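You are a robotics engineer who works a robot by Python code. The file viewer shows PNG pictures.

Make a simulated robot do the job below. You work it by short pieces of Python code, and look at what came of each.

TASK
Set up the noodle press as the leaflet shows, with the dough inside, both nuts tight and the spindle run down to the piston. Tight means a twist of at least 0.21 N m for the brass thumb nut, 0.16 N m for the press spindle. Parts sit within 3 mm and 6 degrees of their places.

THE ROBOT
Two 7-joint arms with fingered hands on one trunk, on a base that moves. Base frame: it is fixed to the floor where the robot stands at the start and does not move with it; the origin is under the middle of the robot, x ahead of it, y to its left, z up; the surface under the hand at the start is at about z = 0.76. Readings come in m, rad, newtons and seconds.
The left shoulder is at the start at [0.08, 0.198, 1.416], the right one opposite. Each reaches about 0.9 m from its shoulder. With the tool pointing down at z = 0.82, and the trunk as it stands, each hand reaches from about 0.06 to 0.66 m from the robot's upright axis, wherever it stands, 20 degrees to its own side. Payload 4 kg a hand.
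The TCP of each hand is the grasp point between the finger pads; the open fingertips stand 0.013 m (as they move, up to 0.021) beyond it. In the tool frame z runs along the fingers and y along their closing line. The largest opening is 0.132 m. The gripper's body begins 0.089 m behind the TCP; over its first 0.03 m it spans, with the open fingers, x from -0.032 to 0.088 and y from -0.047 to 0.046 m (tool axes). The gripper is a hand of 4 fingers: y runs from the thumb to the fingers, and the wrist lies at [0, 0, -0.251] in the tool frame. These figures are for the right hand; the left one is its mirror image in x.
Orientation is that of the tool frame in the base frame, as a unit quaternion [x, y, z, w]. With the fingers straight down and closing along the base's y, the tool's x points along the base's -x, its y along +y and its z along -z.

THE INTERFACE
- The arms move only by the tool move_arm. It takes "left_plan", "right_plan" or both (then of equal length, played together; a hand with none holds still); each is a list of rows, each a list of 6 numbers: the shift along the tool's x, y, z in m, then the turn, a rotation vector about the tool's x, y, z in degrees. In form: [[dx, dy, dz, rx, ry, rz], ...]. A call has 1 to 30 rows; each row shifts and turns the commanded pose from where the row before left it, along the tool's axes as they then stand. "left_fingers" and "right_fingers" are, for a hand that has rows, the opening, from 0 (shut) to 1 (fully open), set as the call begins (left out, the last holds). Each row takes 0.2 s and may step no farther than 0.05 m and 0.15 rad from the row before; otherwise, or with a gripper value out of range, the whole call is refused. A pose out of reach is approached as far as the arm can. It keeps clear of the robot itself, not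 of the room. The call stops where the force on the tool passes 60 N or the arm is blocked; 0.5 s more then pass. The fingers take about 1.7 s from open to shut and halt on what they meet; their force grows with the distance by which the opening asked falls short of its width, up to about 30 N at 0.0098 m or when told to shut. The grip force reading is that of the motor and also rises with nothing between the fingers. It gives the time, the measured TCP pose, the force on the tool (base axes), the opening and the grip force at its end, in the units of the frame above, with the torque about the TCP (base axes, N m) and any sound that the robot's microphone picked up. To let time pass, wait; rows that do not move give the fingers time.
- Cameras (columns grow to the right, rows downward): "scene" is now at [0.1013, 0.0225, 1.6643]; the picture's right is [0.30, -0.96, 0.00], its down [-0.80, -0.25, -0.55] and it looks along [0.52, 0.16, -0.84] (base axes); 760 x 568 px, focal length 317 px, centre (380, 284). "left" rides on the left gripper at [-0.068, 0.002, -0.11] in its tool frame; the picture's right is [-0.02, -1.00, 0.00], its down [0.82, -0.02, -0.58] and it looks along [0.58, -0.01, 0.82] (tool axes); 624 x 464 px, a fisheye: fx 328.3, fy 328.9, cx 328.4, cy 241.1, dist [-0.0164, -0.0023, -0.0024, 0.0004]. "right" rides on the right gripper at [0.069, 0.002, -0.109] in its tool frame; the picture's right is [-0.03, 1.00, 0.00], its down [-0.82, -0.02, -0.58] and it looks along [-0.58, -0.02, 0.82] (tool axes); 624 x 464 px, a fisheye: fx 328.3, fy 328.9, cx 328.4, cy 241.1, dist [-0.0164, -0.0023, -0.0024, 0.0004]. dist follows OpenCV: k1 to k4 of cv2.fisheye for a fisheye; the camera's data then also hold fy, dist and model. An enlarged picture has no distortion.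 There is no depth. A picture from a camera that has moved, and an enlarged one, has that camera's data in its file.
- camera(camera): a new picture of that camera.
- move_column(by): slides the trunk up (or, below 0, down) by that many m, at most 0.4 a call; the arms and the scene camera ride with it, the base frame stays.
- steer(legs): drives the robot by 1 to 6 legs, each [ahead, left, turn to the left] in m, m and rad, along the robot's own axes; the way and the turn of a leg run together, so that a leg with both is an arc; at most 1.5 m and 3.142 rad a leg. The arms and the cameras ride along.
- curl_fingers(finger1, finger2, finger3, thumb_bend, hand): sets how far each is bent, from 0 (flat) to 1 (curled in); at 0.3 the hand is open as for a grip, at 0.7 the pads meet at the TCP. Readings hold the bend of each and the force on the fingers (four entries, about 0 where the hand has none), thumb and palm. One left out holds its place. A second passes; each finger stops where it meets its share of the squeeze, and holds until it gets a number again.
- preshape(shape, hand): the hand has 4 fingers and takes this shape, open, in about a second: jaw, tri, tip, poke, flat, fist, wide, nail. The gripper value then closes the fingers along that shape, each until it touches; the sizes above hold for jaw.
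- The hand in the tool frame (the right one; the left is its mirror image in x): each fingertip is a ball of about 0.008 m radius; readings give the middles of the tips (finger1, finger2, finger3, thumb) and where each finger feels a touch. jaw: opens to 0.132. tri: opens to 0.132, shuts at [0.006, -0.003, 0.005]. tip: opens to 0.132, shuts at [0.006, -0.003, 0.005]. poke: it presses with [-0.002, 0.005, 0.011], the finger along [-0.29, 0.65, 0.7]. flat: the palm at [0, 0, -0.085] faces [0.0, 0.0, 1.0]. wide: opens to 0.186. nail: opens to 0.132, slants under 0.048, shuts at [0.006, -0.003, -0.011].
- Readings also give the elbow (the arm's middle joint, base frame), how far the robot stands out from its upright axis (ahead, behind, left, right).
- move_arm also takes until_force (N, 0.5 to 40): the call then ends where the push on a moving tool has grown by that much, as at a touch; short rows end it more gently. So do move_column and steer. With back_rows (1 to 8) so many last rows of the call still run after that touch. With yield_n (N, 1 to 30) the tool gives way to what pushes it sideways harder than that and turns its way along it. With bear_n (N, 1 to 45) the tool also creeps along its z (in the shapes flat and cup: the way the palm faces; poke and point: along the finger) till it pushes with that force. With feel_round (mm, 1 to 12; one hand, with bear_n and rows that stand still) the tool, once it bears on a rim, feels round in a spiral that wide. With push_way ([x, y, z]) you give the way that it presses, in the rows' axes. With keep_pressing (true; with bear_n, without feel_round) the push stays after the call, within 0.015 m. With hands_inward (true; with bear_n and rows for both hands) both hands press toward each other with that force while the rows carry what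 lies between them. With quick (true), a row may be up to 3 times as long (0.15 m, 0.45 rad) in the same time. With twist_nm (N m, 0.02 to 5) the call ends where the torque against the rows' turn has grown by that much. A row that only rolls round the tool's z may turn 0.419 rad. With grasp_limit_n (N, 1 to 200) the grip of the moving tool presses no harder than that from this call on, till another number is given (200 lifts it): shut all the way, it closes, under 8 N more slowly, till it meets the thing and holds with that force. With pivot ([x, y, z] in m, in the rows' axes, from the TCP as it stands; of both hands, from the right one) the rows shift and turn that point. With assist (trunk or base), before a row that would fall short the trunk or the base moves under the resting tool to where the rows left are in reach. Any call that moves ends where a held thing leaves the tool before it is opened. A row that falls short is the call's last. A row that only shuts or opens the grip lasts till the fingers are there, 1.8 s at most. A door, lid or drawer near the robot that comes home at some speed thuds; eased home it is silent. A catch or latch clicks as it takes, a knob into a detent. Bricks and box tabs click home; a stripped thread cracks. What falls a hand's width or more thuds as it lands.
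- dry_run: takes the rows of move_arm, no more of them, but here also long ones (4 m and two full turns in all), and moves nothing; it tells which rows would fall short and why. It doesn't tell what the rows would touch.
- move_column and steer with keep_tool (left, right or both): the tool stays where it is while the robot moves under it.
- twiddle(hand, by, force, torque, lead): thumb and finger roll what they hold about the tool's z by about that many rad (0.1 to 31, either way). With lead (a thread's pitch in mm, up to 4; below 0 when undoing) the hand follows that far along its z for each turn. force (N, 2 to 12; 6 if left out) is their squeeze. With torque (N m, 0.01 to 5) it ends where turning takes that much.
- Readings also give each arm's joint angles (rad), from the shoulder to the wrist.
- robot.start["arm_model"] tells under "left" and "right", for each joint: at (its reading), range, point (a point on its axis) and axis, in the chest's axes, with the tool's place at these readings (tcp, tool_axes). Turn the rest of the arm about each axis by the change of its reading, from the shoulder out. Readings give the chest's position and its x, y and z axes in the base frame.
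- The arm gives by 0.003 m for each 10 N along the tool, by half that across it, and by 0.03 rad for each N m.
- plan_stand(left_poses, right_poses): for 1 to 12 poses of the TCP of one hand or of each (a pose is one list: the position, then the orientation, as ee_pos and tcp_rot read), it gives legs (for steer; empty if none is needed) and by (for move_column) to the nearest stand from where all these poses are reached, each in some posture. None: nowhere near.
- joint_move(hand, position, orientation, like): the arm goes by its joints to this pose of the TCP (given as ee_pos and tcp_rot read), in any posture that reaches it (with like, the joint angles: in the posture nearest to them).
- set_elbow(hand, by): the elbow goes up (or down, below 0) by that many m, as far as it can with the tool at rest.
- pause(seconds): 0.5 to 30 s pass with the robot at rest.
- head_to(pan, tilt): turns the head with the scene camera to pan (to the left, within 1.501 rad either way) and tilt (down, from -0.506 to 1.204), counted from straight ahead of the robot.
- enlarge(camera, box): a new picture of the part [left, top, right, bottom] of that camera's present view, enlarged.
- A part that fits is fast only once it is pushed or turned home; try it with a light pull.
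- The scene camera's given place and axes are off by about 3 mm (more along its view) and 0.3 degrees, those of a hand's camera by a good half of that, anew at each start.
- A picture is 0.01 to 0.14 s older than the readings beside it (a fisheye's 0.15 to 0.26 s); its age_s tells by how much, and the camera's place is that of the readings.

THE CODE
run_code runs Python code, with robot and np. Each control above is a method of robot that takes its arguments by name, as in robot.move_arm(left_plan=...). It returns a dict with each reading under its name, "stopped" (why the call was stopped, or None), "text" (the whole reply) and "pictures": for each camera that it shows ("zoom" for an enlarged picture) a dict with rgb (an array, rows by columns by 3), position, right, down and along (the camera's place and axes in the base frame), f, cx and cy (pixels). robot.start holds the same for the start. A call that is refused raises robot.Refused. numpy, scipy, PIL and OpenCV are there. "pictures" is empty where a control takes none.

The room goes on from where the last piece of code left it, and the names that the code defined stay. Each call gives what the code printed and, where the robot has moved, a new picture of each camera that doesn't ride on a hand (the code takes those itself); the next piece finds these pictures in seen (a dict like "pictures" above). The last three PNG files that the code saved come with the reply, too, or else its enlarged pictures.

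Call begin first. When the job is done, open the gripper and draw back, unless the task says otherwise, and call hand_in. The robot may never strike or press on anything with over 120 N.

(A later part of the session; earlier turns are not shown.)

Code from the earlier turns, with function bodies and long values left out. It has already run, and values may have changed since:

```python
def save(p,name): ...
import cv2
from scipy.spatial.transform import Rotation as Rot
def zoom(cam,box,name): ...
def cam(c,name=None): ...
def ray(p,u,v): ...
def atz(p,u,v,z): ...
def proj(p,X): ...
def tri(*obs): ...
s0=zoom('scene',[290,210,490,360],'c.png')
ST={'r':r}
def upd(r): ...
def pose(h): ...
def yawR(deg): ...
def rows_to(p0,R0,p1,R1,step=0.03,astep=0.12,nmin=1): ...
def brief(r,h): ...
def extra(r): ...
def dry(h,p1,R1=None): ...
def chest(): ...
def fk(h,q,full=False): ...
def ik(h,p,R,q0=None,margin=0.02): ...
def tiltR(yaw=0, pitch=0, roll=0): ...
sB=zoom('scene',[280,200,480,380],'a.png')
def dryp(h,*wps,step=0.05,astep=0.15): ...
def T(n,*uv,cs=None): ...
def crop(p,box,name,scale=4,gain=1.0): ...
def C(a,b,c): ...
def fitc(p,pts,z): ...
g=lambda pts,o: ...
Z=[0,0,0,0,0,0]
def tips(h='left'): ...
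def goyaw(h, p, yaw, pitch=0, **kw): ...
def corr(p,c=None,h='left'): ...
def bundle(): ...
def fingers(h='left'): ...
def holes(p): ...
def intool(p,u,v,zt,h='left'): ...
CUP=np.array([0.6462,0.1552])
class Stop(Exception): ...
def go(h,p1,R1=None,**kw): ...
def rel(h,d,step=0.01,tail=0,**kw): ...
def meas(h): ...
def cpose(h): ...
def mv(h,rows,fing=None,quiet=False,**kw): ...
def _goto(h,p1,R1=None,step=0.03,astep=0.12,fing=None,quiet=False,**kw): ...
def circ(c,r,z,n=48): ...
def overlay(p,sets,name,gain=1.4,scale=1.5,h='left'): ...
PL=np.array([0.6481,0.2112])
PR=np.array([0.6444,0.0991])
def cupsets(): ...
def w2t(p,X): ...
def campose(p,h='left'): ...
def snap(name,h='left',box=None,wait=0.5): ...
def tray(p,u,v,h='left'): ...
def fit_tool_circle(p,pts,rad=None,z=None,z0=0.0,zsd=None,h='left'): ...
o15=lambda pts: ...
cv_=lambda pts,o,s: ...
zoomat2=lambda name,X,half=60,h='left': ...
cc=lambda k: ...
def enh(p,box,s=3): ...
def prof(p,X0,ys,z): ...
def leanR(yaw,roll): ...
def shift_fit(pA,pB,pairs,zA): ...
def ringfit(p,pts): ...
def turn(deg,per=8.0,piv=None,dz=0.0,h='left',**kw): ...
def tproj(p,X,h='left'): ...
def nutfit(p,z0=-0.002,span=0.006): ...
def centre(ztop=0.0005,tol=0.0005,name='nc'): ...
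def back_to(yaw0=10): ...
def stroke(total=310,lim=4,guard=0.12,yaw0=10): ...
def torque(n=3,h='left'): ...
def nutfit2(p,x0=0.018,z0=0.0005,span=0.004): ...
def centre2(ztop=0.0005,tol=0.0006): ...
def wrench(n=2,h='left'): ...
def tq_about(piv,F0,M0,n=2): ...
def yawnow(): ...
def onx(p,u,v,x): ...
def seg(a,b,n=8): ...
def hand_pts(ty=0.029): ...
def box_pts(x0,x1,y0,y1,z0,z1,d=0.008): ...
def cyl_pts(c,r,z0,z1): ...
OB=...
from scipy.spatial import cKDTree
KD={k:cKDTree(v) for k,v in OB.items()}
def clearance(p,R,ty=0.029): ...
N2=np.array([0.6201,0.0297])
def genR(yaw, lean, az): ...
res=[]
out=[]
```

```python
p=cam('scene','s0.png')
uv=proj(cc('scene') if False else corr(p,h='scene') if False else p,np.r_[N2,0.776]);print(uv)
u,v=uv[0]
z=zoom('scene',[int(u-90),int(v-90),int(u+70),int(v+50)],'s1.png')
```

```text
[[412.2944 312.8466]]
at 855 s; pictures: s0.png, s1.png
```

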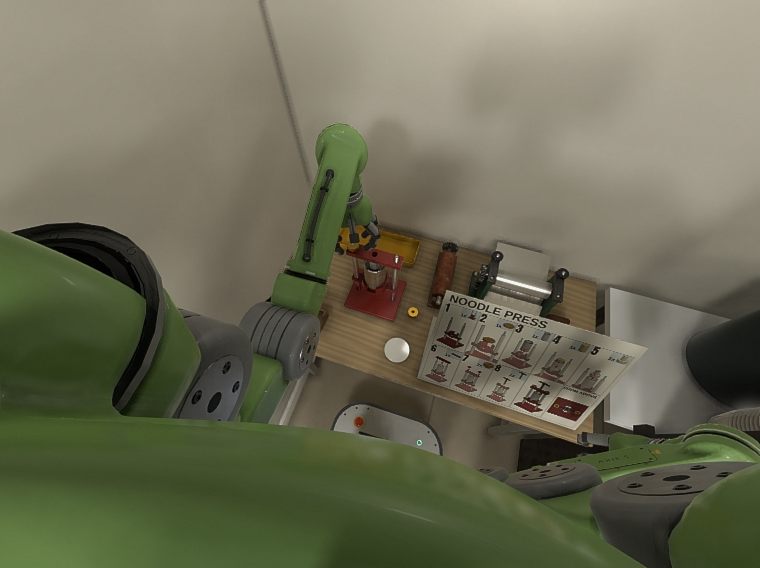

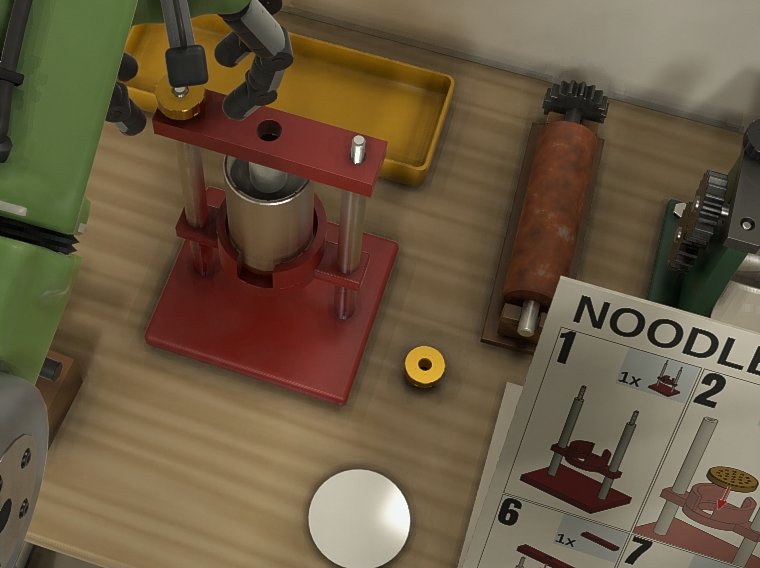

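```python
def pathclear(wps,ty,n=8,show=True):
    from scipy.spatial.transform import Slerp
    res=[]
    for (p0,R0),(p1,R1) in zip(wps[:-1],wps[1:]):
        sl=Slerp([0,1],Rot.concatenate([R0,R1])); best=(9,None,None)
        for t in np.linspace(0,1,n+1):
            c=clearance(np.array(p0)+(np.array(p1)-np.array(p0))*t,sl(t),ty)
            k=min(c,key=c.get)
            if c[k]<best[0]: best=(c[k],k,t)
        res.append(best)
        if show: print(np.round(p0,3),'->',np.round(p1,3),'%.4f %s t=%.2f'%best)
    return res
RN=genR(-272,18,168); PN=np.r_[N2,0.7725]-RN.apply([0,0,.005])
print(PN,{k:round(v,3) for k,v in clearance(PN,RN,0.019).items()})
for RR in (genR(-275,20,170),genR(-270,16,165)):
    PP=np.r_[N2,0.7725]-RR.apply([0,0,.005]);print({k:round(v,3) for k,v in clearance(PP,RR,0.019).items()},{k:round(v,3) for k,v in clearance(PP,RR,0.023).items()})
p0,R0=meas('left')
W=[(p0,R0),((0.631,0.202,1.06),R0),((0.54,0.18,1.06),R0),((0.53,0.15,1.05),tiltR(-210)),((0.53,0.13,1.03),tiltR(-270)),((0.53,0.12,0.90),tiltR(-270)),((0.54,0.10,0.83),RN),((0.56,0.06,0.80),RN),(PN+[0,0,0.02],RN),(PN,RN)]
pathclear(W,0.021)
print(dryp('left',*W[1:6]))
```

```text
[0.6186 0.03   0.7773] {'postR': 0.027, 'postL': 0.087, 'bar': 0.024, 'bracket': 0.02, 'cup': 0.014, 'barrel': 0.023, 'base': 0.015, 'leaflet': 0.014, 'saucer': 0.026, 'roller': 0.015, 'spindle': 0.129}
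{'postR': 0.03, 'postL': 0.087, 'bar': 0.031, 'bracket': 0.022, 'cup': 0.015, 'barrel': 0.024, 'base': 0.013, 'leaflet': 0.014, 'saucer': 0.024, 'roller': 0.014, 'spindle': 0.13} {'postR': 0.03, 'postL': 0.087, 'bar': 0.031, 'bracket': 0.022, 'cup': 0.015, 'barrel': 0.024, 'base': 0.014, 'leaflet': 0.014, 'saucer': 0.024, 'roller': 0.013, 'spindle': 0.13}
{'postR': 0.024, 'postL': 0.085, 'bar': 0.016, 'bracket': 0.018, 'cup': 0.013, 'barrel': 0.021, 'base': 0.016, 'leaflet': 0.016, 'saucer': 0.028, 'roller': 0.016, 'spindle': 0.129} {'postR': 0.024, 'postL': 0.085, 'bar': 0.016, 'bracket': 0.018, 'cup': 0.013, 'barrel': 0.021, 'base': 0.017, 'leaflet': 0.016, 'saucer': 0.028, 'roller': 0.015, 'spindle': 0.129}
[0.631 0.202 1.052] -> [0.631 0.202 1.06 ] 0.0232 postL t=0.00
[0.631 0.202 1.06 ] -> [0.54 0.18 1.06] 0.0301 postL t=0.00
[0.54 0.18 1.06] -> [0.53 0.15 1.05] 0.0729 bar t=0.00
[0.53 0.15 1.05] -> [0.53 0.13 1.03] 0.0622 postR t=1.00
[0.53 0.13 1.03] -> [0.53 0.12 0.9 ] 0.0225 barrel t=0.88
[0.53 0.12 0.9 ] -> [0.54 0.1  0.83] 0.0227 barrel t=0.00
[0.54 0.1  0.83] -> [0.56 0.06 0.8 ] 0.0158 saucer t=1.00
[0.56 0.06 0.8 ] -> [0.619 0.03  0.797] 0.0058 bracket t=0.38
[0.619 0.03  0.797] -> [0.619 0.03  0.777] 0.0142 roller t=0.88
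20 every row is in reach
True
at 855 s; pictures: scene
```

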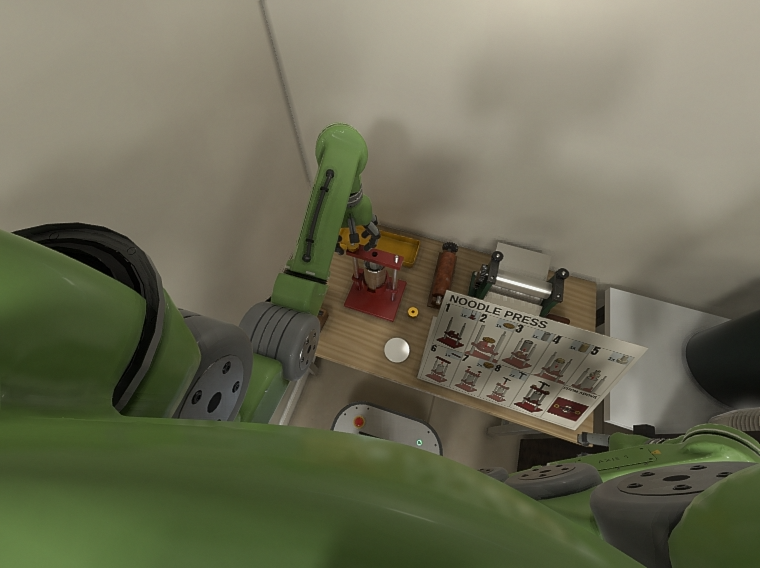

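```python
for x in (0.52,0.54,0.56,0.58,0.60,0.619):
    best=[]
    for y in np.arange(0.015,0.09,0.005):
        for z in (0.797,0.81,0.825,0.84):
            c=clearance(np.array([x,y,z]),RN,0.021);k=min(c,key=c.get);best.append((round(c[k],4),k,round(y,3),z))
    best.sort(reverse=True);print(x,best[:3],[b for b in best if b[3]==0.797][:1])
```

```text
0.52 [(0.0539, 'saucer', np.float64(0.075), 0.84), (0.0538, 'saucer', np.float64(0.055), 0.84), (0.0533, 'saucer', np.float64(0.07), 0.84)] [(0.0187, 'saucer', np.float64(0.045), 0.797)]
0.54 [(0.0491, 'postR', np.float64(0.05), 0.84), (0.0472, 'postR', np.float64(0.055), 0.84), (0.047, 'leaflet', np.float64(0.045), 0.84)] [(0.0149, 'saucer', np.float64(0.075), 0.797)]
0.56 [(0.0375, 'leaflet', np.float64(0.035), 0.84), (0.0364, 'bracket', np.float64(0.04), 0.84), (0.0354, 'bracket', np.float64(0.035), 0.825)] [(0.0153, 'saucer', np.float64(0.075), 0.797)]
0.58 [(0.0307, 'bracket', np.float64(0.03), 0.84), (0.0285, 'leaflet', np.float64(0.025), 0.825), (0.0284, 'bracket', np.float64(0.03), 0.825)] [(0.0211, 'saucer', np.float64(0.03), 0.797)]
0.6 [(0.0268, 'leaflet', np.float64(0.025), 0.84), (0.0253, 'bracket', np.float64(0.03), 0.84), (0.0247, 'bracket', np.float64(0.03), 0.825)] [(0.0203, 'leaflet', np.float64(0.03), 0.797)]
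0.619 [(0.0213, 'bar', np.float64(0.03), 0.84), (0.0196, 'barrel', np.float64(0.035), 0.825), (0.0194, 'leaflet', np.float64(0.03), 0.825)] [(0.0155, 'leaflet', np.float64(0.03), 0.797)]
at 855 s; pictures: none, as the robot has not moved
```

```python
W=[((0.53,0.13,1.03),tiltR(-270)),((0.52,0.10,0.95),tiltR(-270)),((0.53,0.07,0.87),genR(-272,9,168)),((0.54,0.05,0.84),RN),((0.56,0.038,0.83),RN),((0.58,0.03,0.825),RN),((0.60,0.03,0.815),RN),(PN+[-0.005,0,0.02],RN),(PN,RN)]
pathclear(W,0.021)
p0,R0=meas('left')
go('left',(0.631,0.202,1.062),R0,quiet=True)
go('left',(0.54,0.18,1.06),R0,quiet=True,fing=0.19)
go('left',(0.53,0.15,1.05),tiltR(-210),quiet=True)
r=go('left',(0.53,0.13,1.03),tiltR(-270));ST['yawleft']=-270
print(r['left_joint angles'])
print(dryp('left',*W[1:]))
```

```text
[0.53 0.13 1.03] -> [0.52 0.1  0.95] 0.0380 bar t=0.75
[0.52 0.1  0.95] -> [0.53 0.07 0.87] 0.0392 bar t=0.12
[0.53 0.07 0.87] -> [0.54 0.05 0.84] 0.0455 postR t=0.00
[0.54 0.05 0.84] -> [0.56  0.038 0.83 ] 0.0351 bracket t=1.00
[0.56  0.038 0.83 ] -> [0.58  0.03  0.825] 0.0284 bracket t=1.00
[0.58  0.03  0.825] -> [0.6   0.03  0.815] 0.0242 leaflet t=1.00
[0.6   0.03  0.815] -> [0.614 0.03  0.797] 0.0167 leaflet t=1.00
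[0.614 0.03  0.797] -> [0.619 0.03  0.777] 0.0143 roller t=1.00
left t=862.5 p [0.5302 0.1292 1.031 ] eul [-0.2  0.2 89.7] F [-0.1, 0.5, -0.5] M [-0.04, 0.0, -0.01] gap 0.0248 grip 0.1 stop: None
[-0.227, -0.824, 1.419, 1.401, 1.098, -2.641, -1.817]
11 every row is in reach
True
at 863 s; pictures: scene
```

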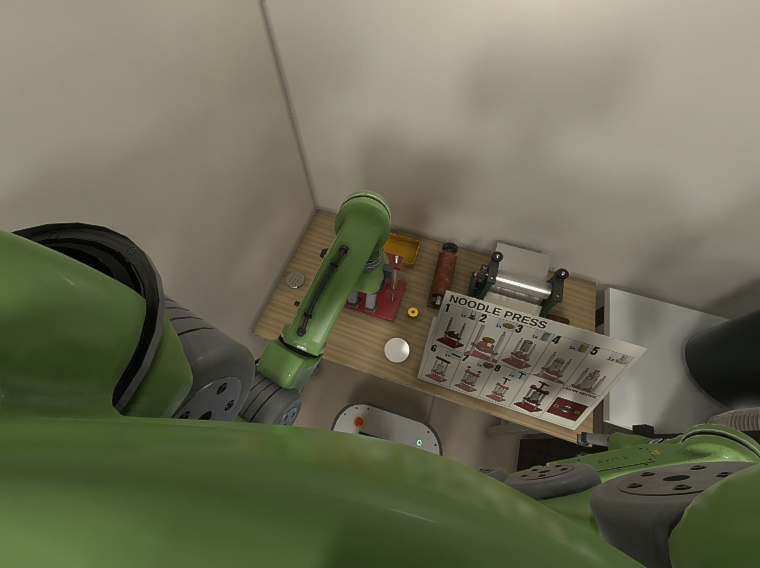

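```python
for p_,R_ in W[1:4]:
    r=go('left',p_,R_,step=0.015,astep=0.06)
print(r['left_joint angles'],r.get('left_elbow'))
p=snap('a0')
zoom('scene',[300,200,500,380],'s1.png')
print(proj(corr(p),np.r_[N2,0.776]))
```

```text
left t=864.3 p [0.5192 0.0997 0.9498] eul [-0.1  0.1 90. ] F [0.1, 0.5, 0.9] M [-0.02, 0.02, 0.02] gap 0.0249 grip 0.0 stop: None
left t=866.0 p [0.5312 0.0693 0.8714] eul [-9.   1.6 87.8] F [-0.1, 0.0, -0.1] M [-0.01, -0.01, 0.0] gap 0.0249 grip 0.1 stop: None
left t=866.9 p [0.5394 0.0499 0.8412] eul [-17.6   2.8  87.7] F [0.1, 0.0, 0.2] M [0.01, 0.01, -0.02] gap 0.0249 grip 0.0 stop: None
[-0.532, -0.595, 0.658, 1.501, 0.333, -1.508, -2.187] [0.2008, 0.2226, 1.1175]
[[412.3598 172.9835]]
at 867 s; pictures: scene, a0.png, s1.png
```

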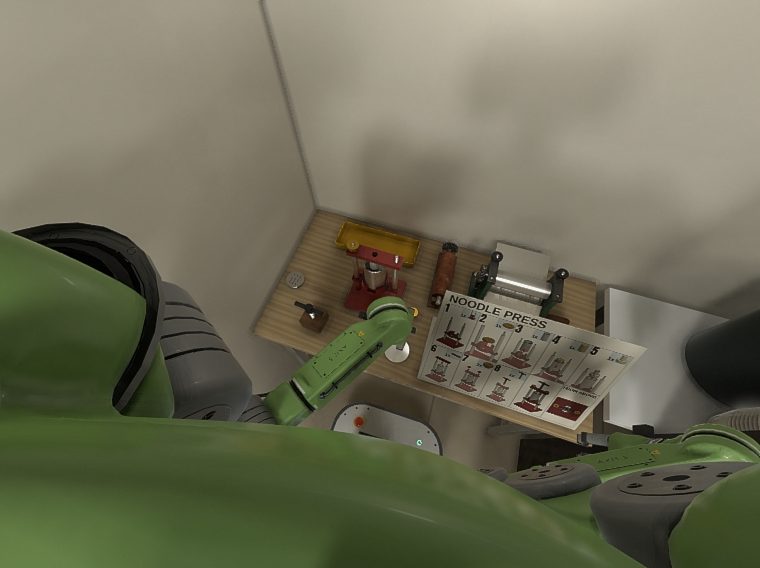

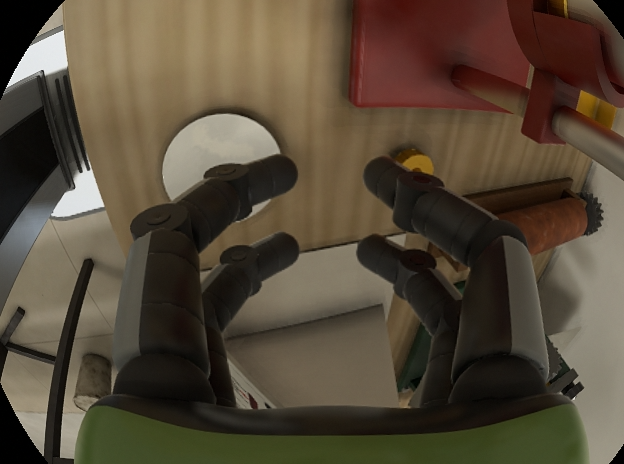

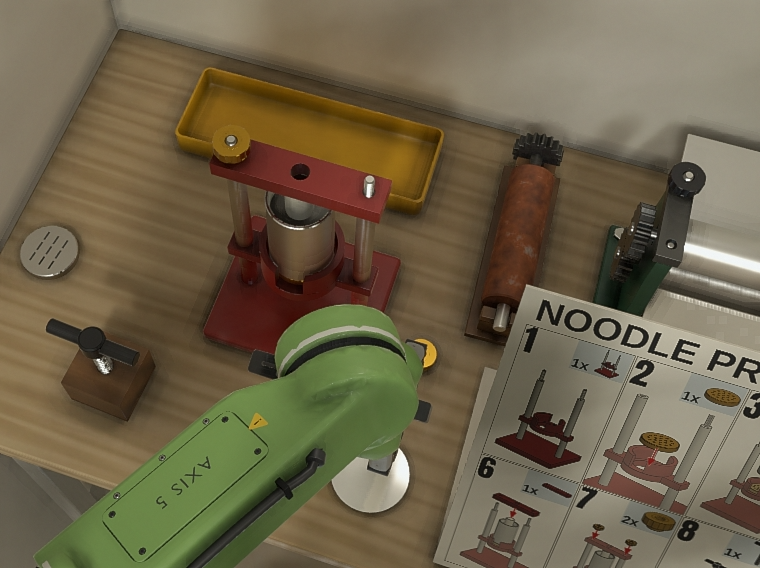

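```python
for p_,R_ in W[4:7]:
    r=go('left',p_,R_,step=0.005,until_force=3)
p=snap('a1')
zoom('scene',[340,240,480,360],'s1.png')
print(proj(corr(p),np.r_[N2,0.776]))
```

```text
left t=869.0 p [0.5589 0.0392 0.83  ] eul [-17.8   3.2  87.5] F [0.7, 0.1, 0.3] M [0.01, -0.03, 0.02] gap 0.0249 grip 0.0 stop: None
left t=871.2 p [0.5804 0.0299 0.8263] eul [-17.8   3.4  87.6] F [-0.4, -0.1, 0.2] M [0.03, -0.02, 0.04] gap 0.0249 grip 0.0 stop: None
left t=872.5 p [0.6003 0.0283 0.8156] eul [-17.7   3.1  87.5] F [0.1, 0.2, 0.4] M [0.01, 0.0, 0.03] gap 0.0249 grip 0.0 stop: None
[[343.6109 170.2792]]
at 873 s; pictures: scene, a1.png, s1.png
```

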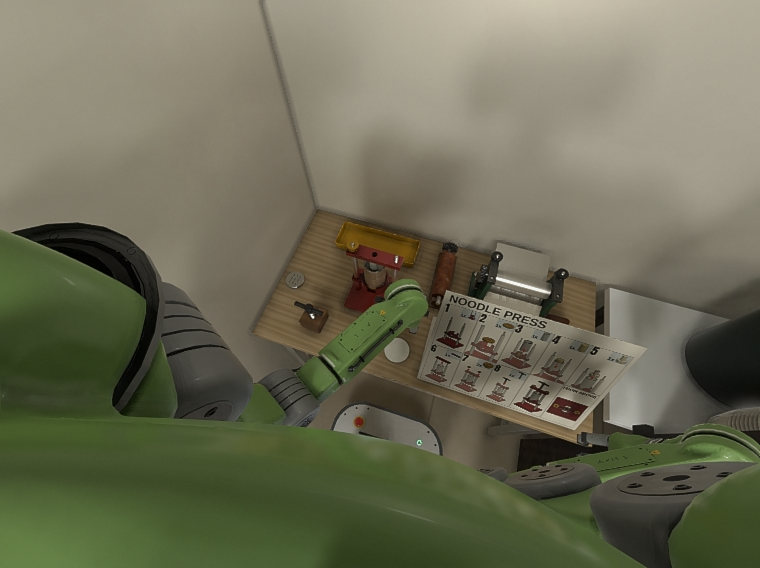

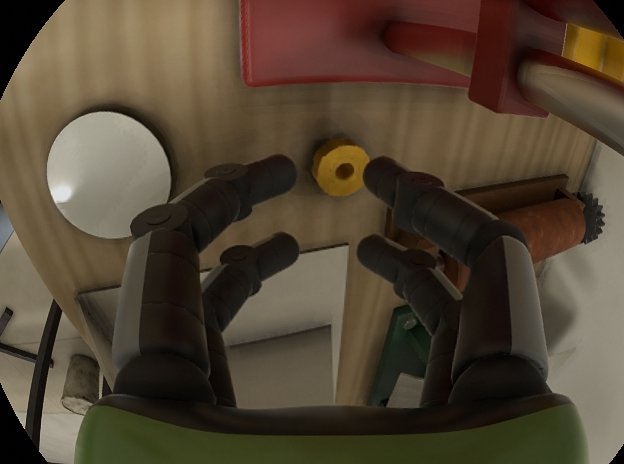

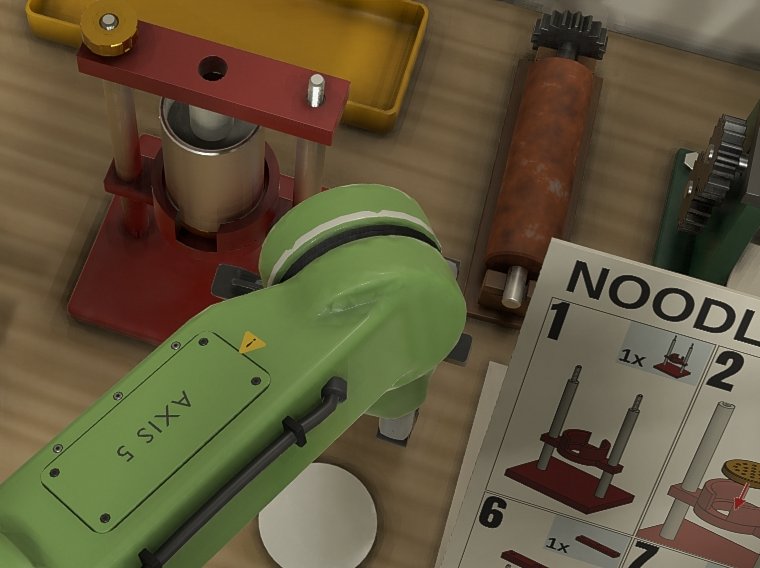

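```python
r=go('left',PN+[-0.004,0,0.02],RN,step=0.004,until_force=3)
p=snap('a2',box=[270,130,390,250])
q=corr(p)
im=np.array(p['rgb']).copy()
for rad,zz in ((0.0148,0.776),(0.0045,0.776)):
    uv=proj(q,circ(np.r_[N2,zz],rad,zz,40))
    for u,v in uv: cv2.circle(im,(int(u),int(v)),1,(0,0,255),-1)
from PIL import Image
Image.fromarray(im).save('o.png')
zoom('scene',[340,240,480,360],'s1.png')
```

```text
left t=874.7 p [0.6146 0.0311 0.7976] eul [-17.7   3.1  87.5] F [0.3, 0.3, 0.0] M [0.01, 0.0, 0.0] gap 0.0249 grip 0.1 stop: None
at 875 s; pictures: scene, a2.png, o.png, s1.png
```

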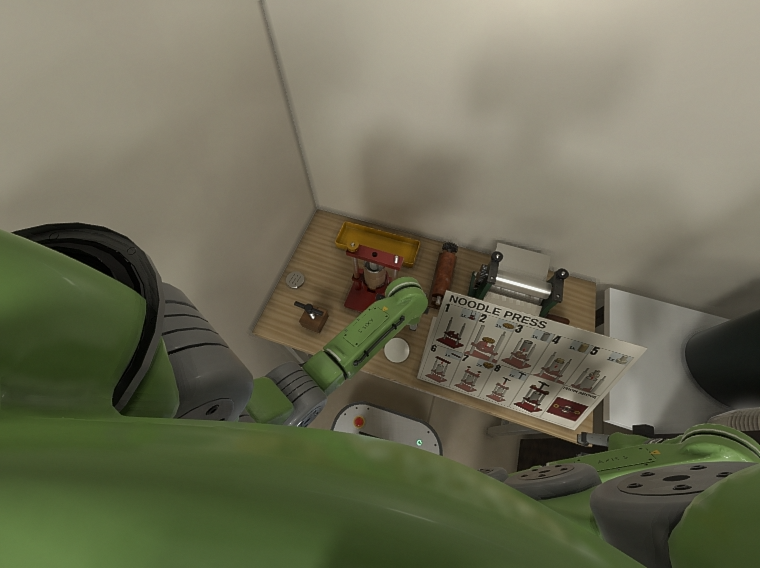

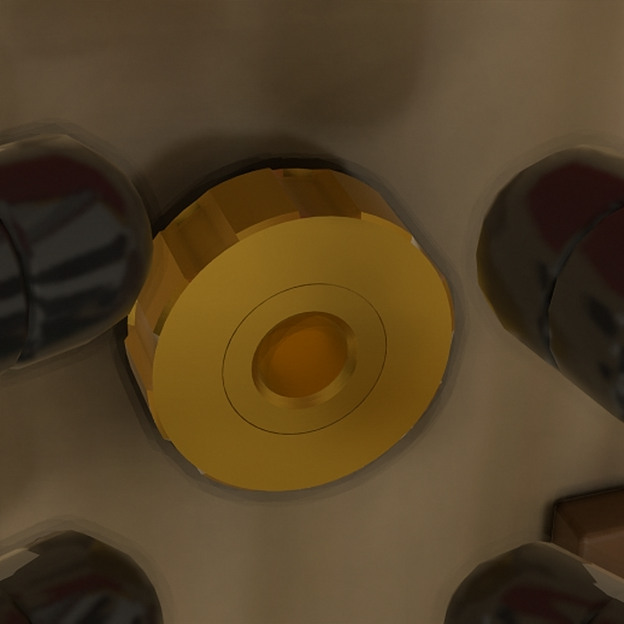

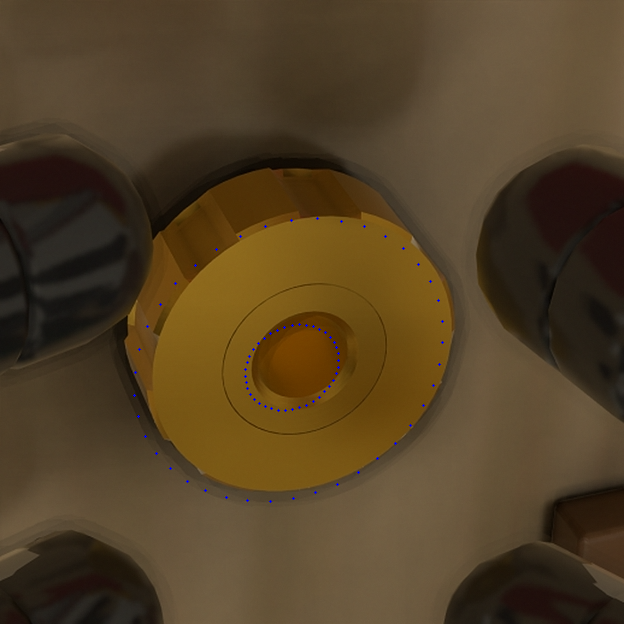

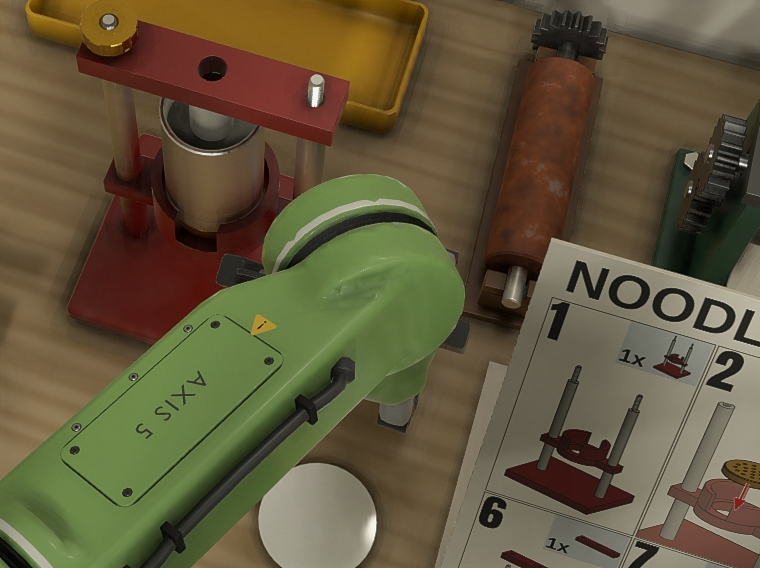

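```python
X=atz(q,304,359,0.776); print(X, p['tcp'][0])
N2m=X[:2]
tgt=np.r_[N2m,0.7775]-RN.apply([0,0,.005])
r=mv('left',[Z]*4,0.16,quiet=True); print(r['left_finger_gap'])
r=go('left',tgt+[0,0,0.010],RN,step=0.004,until_force=2)
r=_goto('left',tgt,RN,step=0.002,until_force=2)
print(tips())
p=snap('a3',box=[250,140,410,300])
```

```text
[0.6212 0.0305 0.776 ] [0.6155 0.0309 0.7959]
0.02
left t=877.0 p [0.6193 0.0317 0.7927] eul [-17.7   3.1  87.5] F [0.7, -0.6, -0.2] M [0.0, 0.0, 0.02] gap 0.0198 grip 0.1 stop: None
left t=878.7 p [0.6196 0.0302 0.7814] eul [-17.7   3.1  87.5] F [0.1, 0.7, -1.1] M [0.0, -0.03, 0.0] gap 0.0198 grip 0.0 stop: None
[[-0.0189  0.0172  0.0041]
 [ 0.0183  0.0183  0.006 ]
 [ 0.0177 -0.0181  0.0055]
 [-0.0187 -0.0187  0.0063]]
at 879 s; pictures: scene, a3.png
```

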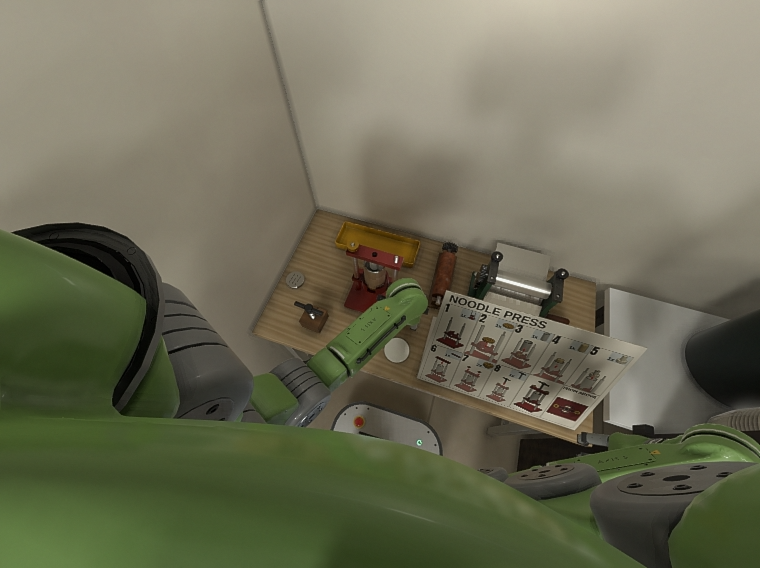

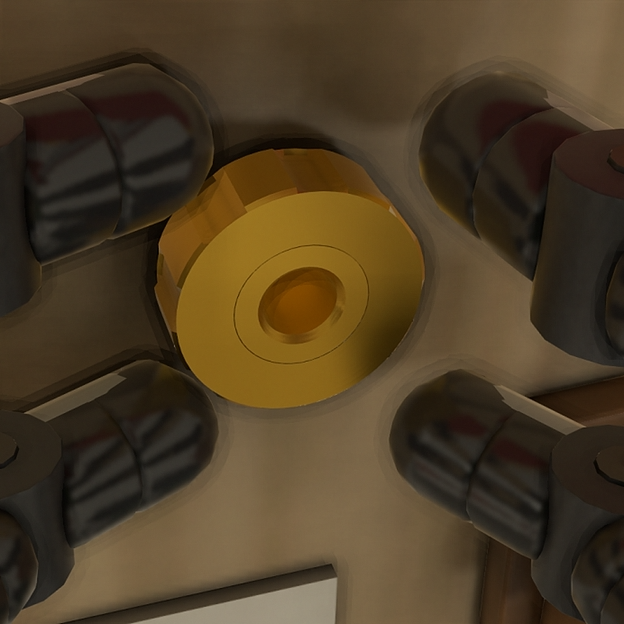

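```python
def wrel(d,step=0.001,**kw):
    R=meas('left')[1]; return rel('left',R.inv().apply(d),step,**kw)
r=wrel([0,0,-0.005],0.001,until_force=1.5)
F,M=wrench(2);print(F,meas('left')[0])
r=mv('left',[Z]*8,0.0,grasp_limit_n=4)
print(tips()); print(fingers())
p=snap('a4',box=[250,140,410,300])
```

```text
left t=880.3 p [0.6189 0.0305 0.7803] eul [-17.7   3.1  87.5] F [0.9, -1.0, -0.1] M [0.02, 0.04, -0.02] gap 0.0199 grip 0.1 stop: stopped in row 3 (left hand): the force on the tool changed by as much as was asked; the commanded pose now lies on the row's line, as far along as the tool got
   > stopped in row 3 (left hand): the force on the tool changed by as much as was asked; the commanded pose now lies on the row's line, as far along as the tool got
[0.3  0.45 0.7 ] [0.6187 0.0306 0.7807]
left t=883.9 p [0.6188 0.0306 0.7802] eul [-17.7   3.1  87.5] F [0.0, -0.7, 1.1] M [-0.01, -0.03, -0.02] gap 0.0 grip 3.9 stop: None
[[-0.0188  0.0074  0.0062]
 [ 0.0176  0.0072  0.0048]
 [ 0.0182 -0.0087  0.0053]
 [-0.0189 -0.0071  0.0054]]
 forces [4.6, 4.3, 4.0, 0.0, 4.5, 0.0] bend [0.7, 0.7, 0.7, 0.7] tips [[-0.0188, 0.0074, 0.0062], [0.0176, 0.0072, 0.0048], [0.0182, -0.0087, 0.0053], [-0.0189, -0.0071, 0.0054]] touch [[-0.0135, 0.0045, 0.0052], [0.0134, 0.0039, 0.006], [0.0131, -0.0053, 0.006], [-0.0137, -0.0038, 0.005]]
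None
at 884 s; pictures: scene, a4.png
```

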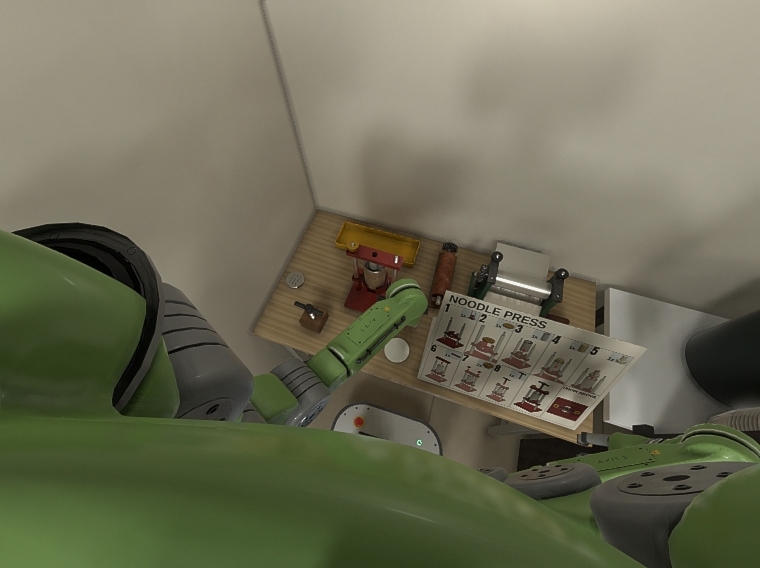

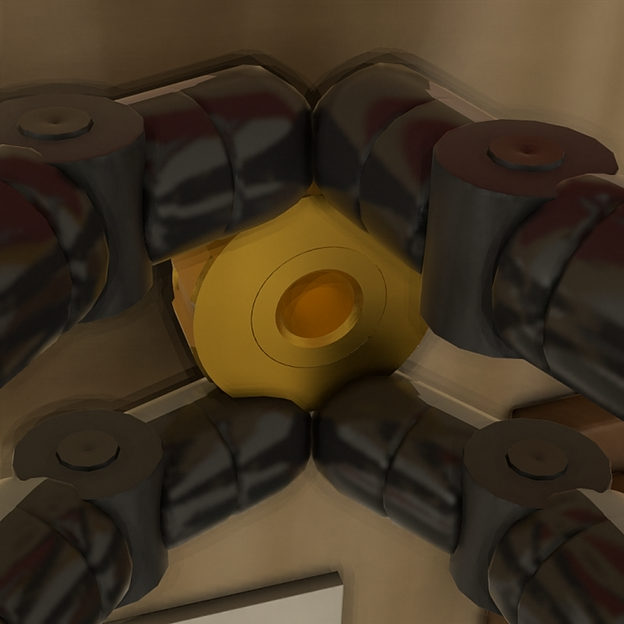

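```python
r=wrel([0,0,0.007],0.002)
print(fingers())
p=snap('a5',box=[250,140,410,300])
```

```text
left t=885.5 p [0.6205 0.0312 0.7864] eul [-17.7   3.1  87.5] F [0.7, -0.6, 0.3] M [-0.02, -0.02, 0.02] gap 0.0 grip 4.1 stop: None
 forces [4.6, 4.4, 3.9, 0.0, 4.6, 0.0] bend [0.7, 0.7, 0.7, 0.7] tips [[-0.0188, 0.0074, 0.0062], [0.0176, 0.0072, 0.0048], [0.0182, -0.0087, 0.0053], [-0.0189, -0.0071, 0.0054]] touch [[-0.0141, 0.0038, 0.0058], [0.0132, 0.0049, 0.0061], [0.0132, -0.0056, 0.0065], [-0.0143, -0.0047, 0.0046]]
None
at 886 s; pictures: scene, a5.png
```

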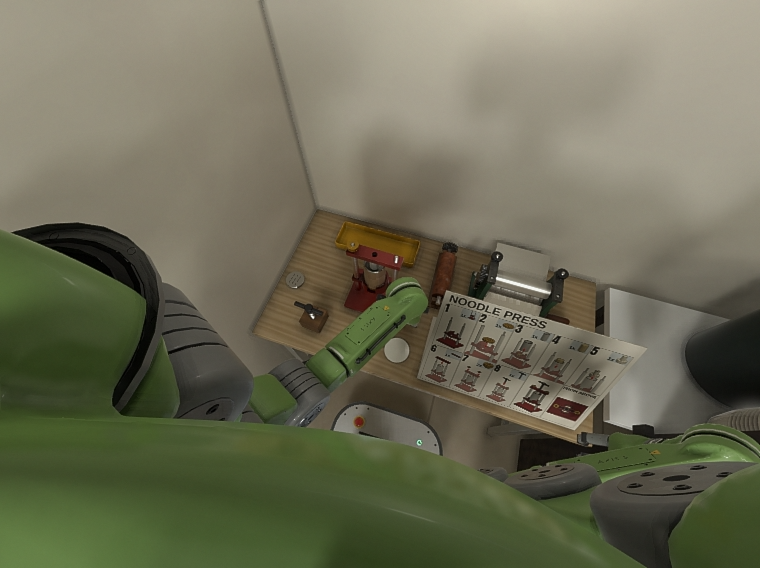

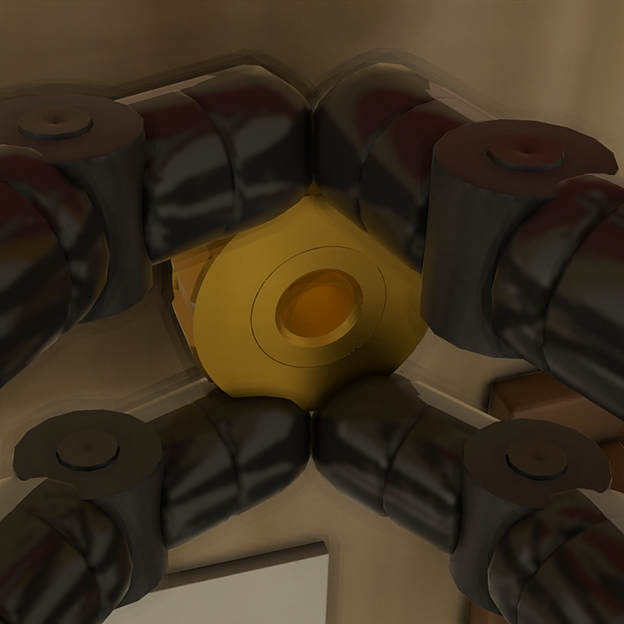

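```python
pp=meas('left')[0]
W=[(pp,RN),((0.615,0.031,0.795),RN),((0.58,0.030,0.80),RN),((0.555,0.04,0.808),RN),((0.532,0.075,0.81),RN),((0.528,0.125,0.80),RN),((0.528,0.13,0.79),RN),((0.528,0.13,0.78),RN)]
res=pathclear(W,0.008)
assert min(x[0] for x in res)>0.012
ok=dryp('left',*W[1:])
for p_,R_ in W[1:7]:
    r=go('left',p_,R_,step=0.005)
p=snap('a6',box=[250,140,410,300])
```

```text
[0.62  0.031 0.786] -> [0.615 0.031 0.795] 0.0150 cup t=0.00
[0.615 0.031 0.795] -> [0.58 0.03 0.8 ] 0.0170 leaflet t=0.00
[0.58 0.03 0.8 ] -> [0.555 0.04  0.808] 0.0236 bracket t=0.12
[0.555 0.04  0.808] -> [0.532 0.075 0.81 ] 0.0279 saucer t=0.38
[0.532 0.075 0.81 ] -> [0.528 0.125 0.8  ] 0.0247 saucer t=0.50
[0.528 0.125 0.8  ] -> [0.528 0.13  0.79 ] 0.0267 cup t=1.00
[0.528 0.13  0.79 ] -> [0.528 0.13  0.78 ] 0.0250 saucer t=1.00
8 every row is in reach
left t=886.9 p [0.6159 0.0312 0.7954] eul [-17.5   2.9  87.7] F [1.2, 0.1, 0.3] M [0.01, -0.03, 0.04] gap 0.0 grip 4.7 stop: None
left t=889.0 p [0.5786 0.0291 0.7997] eul [-17.5   2.7  87.5] F [-0.7, -0.7, 0.0] M [0.01, -0.01, -0.01] gap 0.0 grip 3.6 stop: None
left t=890.4 p [0.5554 0.04   0.809 ] eul [-18.2   3.1  87.5] F [-0.2, -0.3, -1.0] M [0.01, 0.0, 0.0] gap 0.0 grip 3.8 stop: None
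left t=892.6 p [0.5313 0.0759 0.8091] eul [-18.1   3.1  87.5] F [-1.0, 0.4, -0.8] M [-0.01, -0.03, -0.02] gap 0.0 grip 4.3 stop: None
left t=895.2 p [0.5287 0.1249 0.7999] eul [-17.7   3.4  87.4] F [-0.3, -0.3, -0.7] M [0.05, 0.04, 0.02] gap 0.0 grip 4.0 stop: None
left t=896.1 p [0.5279 0.13   0.7917] eul [-17.4   3.3  87.4] F [0.1, -0.2, -0.7] M [0.02, 0.02, 0.0] gap 0.0 grip 4.0 stop: None
at 897 s; pictures: scene, a6.png
```

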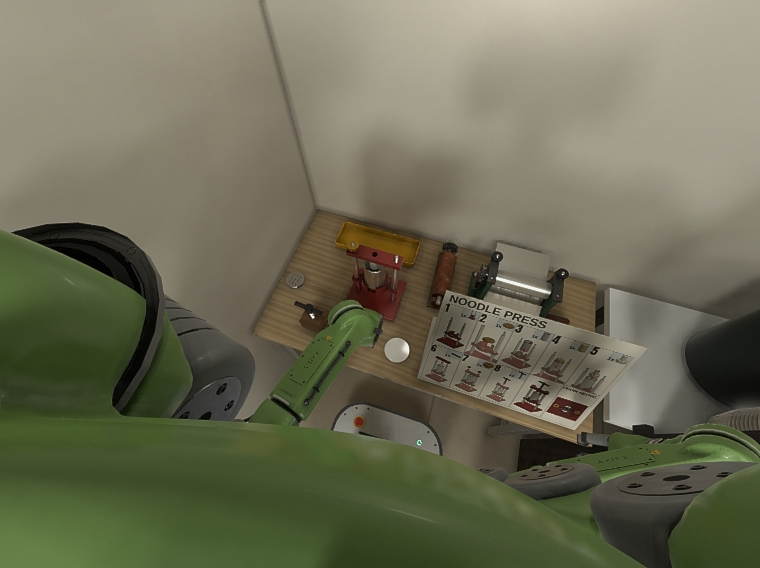

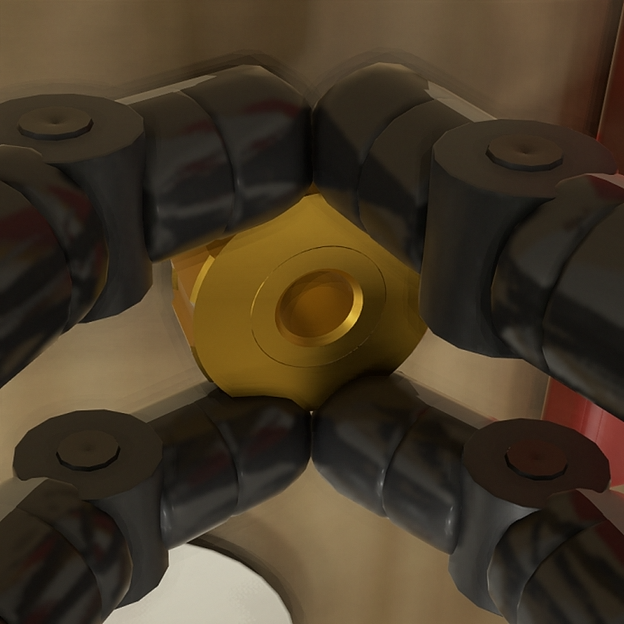

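```python
r=wrel([0,0,-0.007],0.003)
r=wrel([0,0,-0.008],0.001,until_force=2)
F,M=wrench(2);print(F,meas('left')[0])
if meas('left')[0][2]<0.7825:
    r=mv('left',[Z]*6,0.16)
    r=wrel([0,0,0.03],0.004)
p=snap('a7',box=[250,100,410,260])
```

```text
left t=897.6 p [0.5271 0.1303 0.7833] eul [-17.7   3.4  87.7] F [-0.6, -0.9, -0.6] M [-0.01, 0.0, 0.02] gap 0.0 grip 3.2 stop: None
left t=899.6 p [0.5287 0.1314 0.7806] eul [-17.7   3.4  87.7] F [0.4, -1.2, 0.5] M [0.02, -0.02, 0.04] gap 0.0 grip 3.9 stop: stopped in row 7 (left hand): the force on the tool changed by as much as was asked; the commanded pose now lies on the row's line, as far along as the tool got
   > stopped in row 7 (left hand): the force on the tool changed by as much as was asked; the commanded pose now lies on the row's line, as far along as the tool got
[ 0.6  -0.35  0.9 ] [0.5284 0.1309 0.7803]
left t=902.8 p [0.5288 0.1306 0.7805] eul [-17.7   3.4  87.7] F [-0.2, -0.1, 2.0] M [0.06, 0.04, -0.01] gap 0.0206 grip 0.1 stop: None
left t=905.0 p [0.5279 0.1294 0.8091] eul [-17.7   3.4  87.7] F [0.0, 0.2, 0.3] M [-0.01, 0.02, 0.01] gap 0.0206 grip 0.0 stop: None
at 905 s; pictures: scene, a7.png
```

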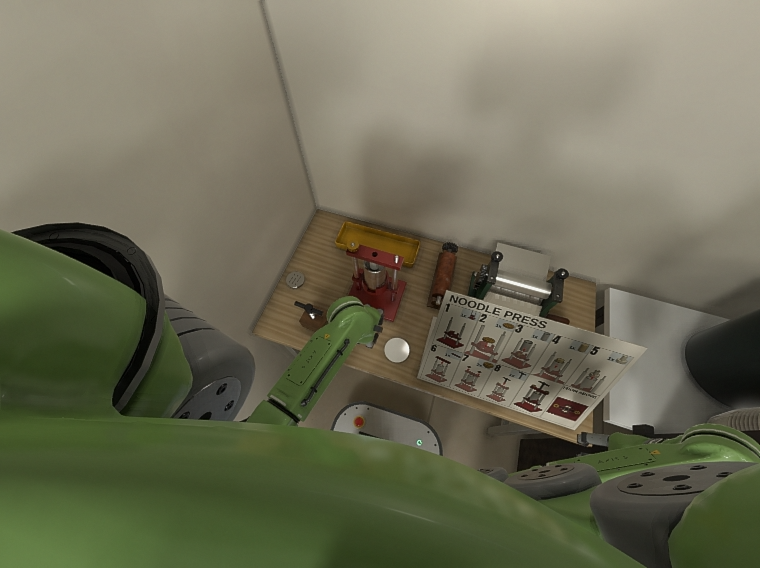

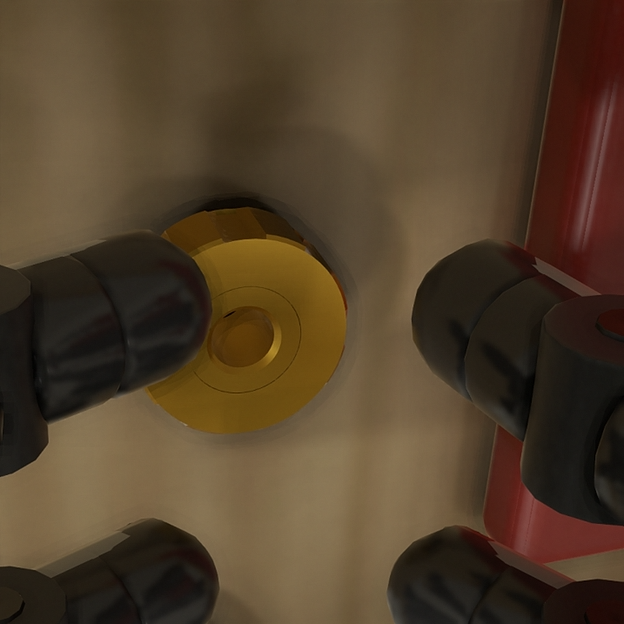

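```python
X=atz(corr(p),245,340,0.776);print(X); N3=X[:2]
pp=meas('left')[0]
W=[(pp,RN),(np.r_[N3-[0.005,0],0.815],genR(-225,9,168)),(np.r_[N3,0.81],tiltR(-180)),(np.r_[N3,0.7755],tiltR(-180))]
res=pathclear(W,0.025)
assert min(x[0] for x in res)>0.011
print(dryp('left',*W[1:]))
r=go('left',*W[1],step=0.01,astep=0.1,fing=0.26)
r=go('left',*W[2],step=0.01,astep=0.1);ST['yawleft']=-180
p=snap('a8',box=[250,100,410,260])
print(r['left_joint angles'])
```

```text
[0.5297 0.1286 0.776 ]
[0.528 0.129 0.809] -> [0.525 0.129 0.815] 0.0239 cup t=0.75
[0.525 0.129 0.815] -> [0.53  0.129 0.81 ] 0.0254 cup t=0.00
[0.53  0.129 0.81 ] -> [0.53  0.129 0.776] 0.0137 saucer t=1.00
13 every row is in reach
True
left t=907.6 p [0.5257 0.1292 0.8147] eul [ -5.2   7.4 134.5] F [0.2, 0.6, -0.8] M [-0.01, -0.04, 0.03] gap 0.0335 grip 0.0 stop: None
left t=909.8 p [0.5286 0.1288 0.809 ] eul [ -0.1   0.1 180. ] F [0.1, -0.5, 0.5] M [0.03, -0.04, -0.02] gap 0.0335 grip 0.0 stop: None
[-0.239, -0.543, 0.813, 1.201, 0.546, -1.773, -0.78]
at 910 s; pictures: scene, a8.png
```

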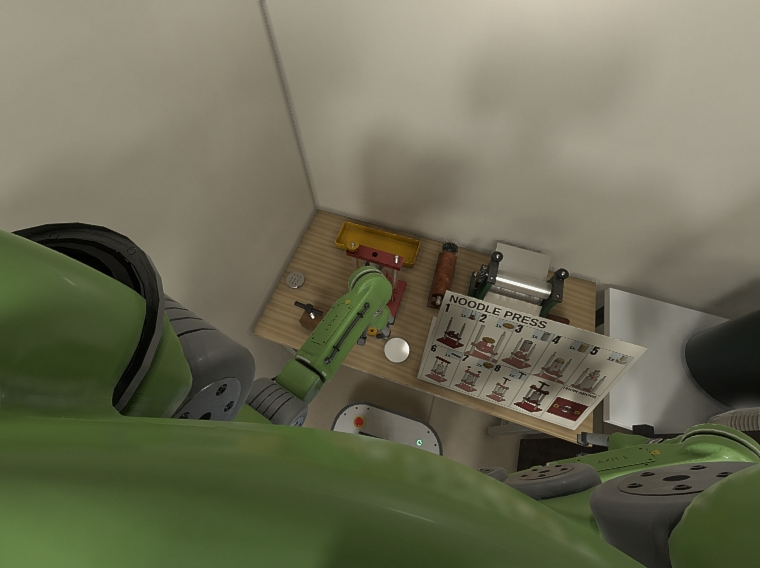

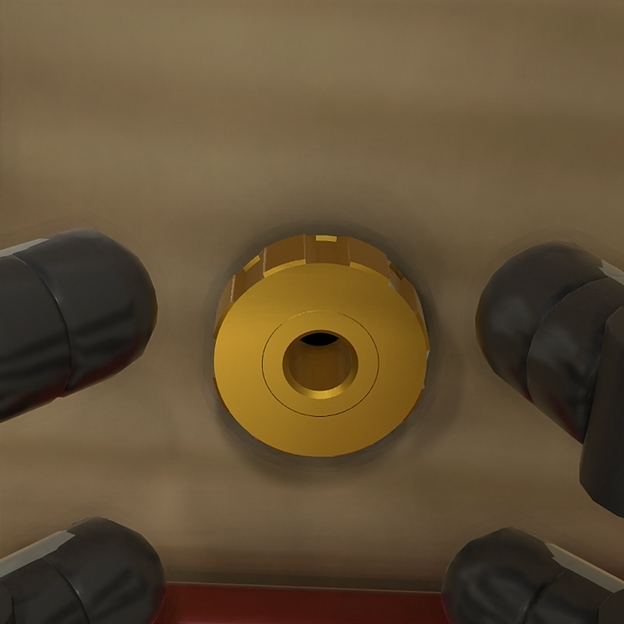

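```python
c=intool(p,320,363,p['tcp'][0][2]-0.776);print(c)
r=rel('left',[c[0],c[1],c[2]-0.008],0.005)
r=rel('left',[0,0,0.007],0.002,until_force=2.5)
c=centre(ztop=0.0)
print(meas('left')[0])
r=mv('left',[Z]*8,0.0,grasp_limit_n=4)
print(fingers())
p=snap('a9',box=[260,160,400,300]); print(nutfit(p))
```

```text
[ 0.0014 -0.0015  0.0345]
left t=911.7 p [0.5315 0.1289 0.7831] eul [ -0.2   0.1 179.9] F [0.1, 0.6, 0.0] M [0.01, 0.0, -0.01] gap 0.0335 grip 0.0 stop: None
left t=912.9 p [0.5306 0.1303 0.7757] eul [ -0.1   0.2 179.9] F [-0.1, 0.0, -0.3] M [0.03, -0.02, 0.01] gap 0.0335 grip 0.0 stop: None
  nut in tool [-2.1014  0.3604 -1.0233] score 0.100 top z 0.7758
  nut in tool [ 1.2068  0.1116 -0.4954] score 0.107 top z 0.7770
  nut in tool [-0.3763  0.0689  0.2866] score 0.104 top z 0.7759
[0.5292 0.1294 0.7768]
left t=918.6 p [0.5293 0.1294 0.7766] eul [ -0.1   0.1 179.9] F [1.2, 0.4, 0.2] M [-0.02, 0.01, -0.02] gap 0.0 grip 4.1 stop: None
 forces [5.0, 5.0, 5.1, 0.0, 4.8, 0.0] bend [0.71, 0.7, 0.7, 0.7] tips [[-0.0177, 0.0066, 0.0054], [0.018, 0.0071, 0.0057], [0.018, -0.0064, 0.0059], [-0.0193, -0.0052, 0.0062]] touch [[-0.0136, 0.0044, 0.0062], [0.0144, 0.0038, 0.0054], [0.0144, -0.0049, 0.0058], [-0.0138, -0.0024, 0.0053]]
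None
(array([-0.0005, -0.0002,  0.    ]), np.float64(0.0953874334972718))
at 919 s; pictures: scene, nc.png, a9.png
```

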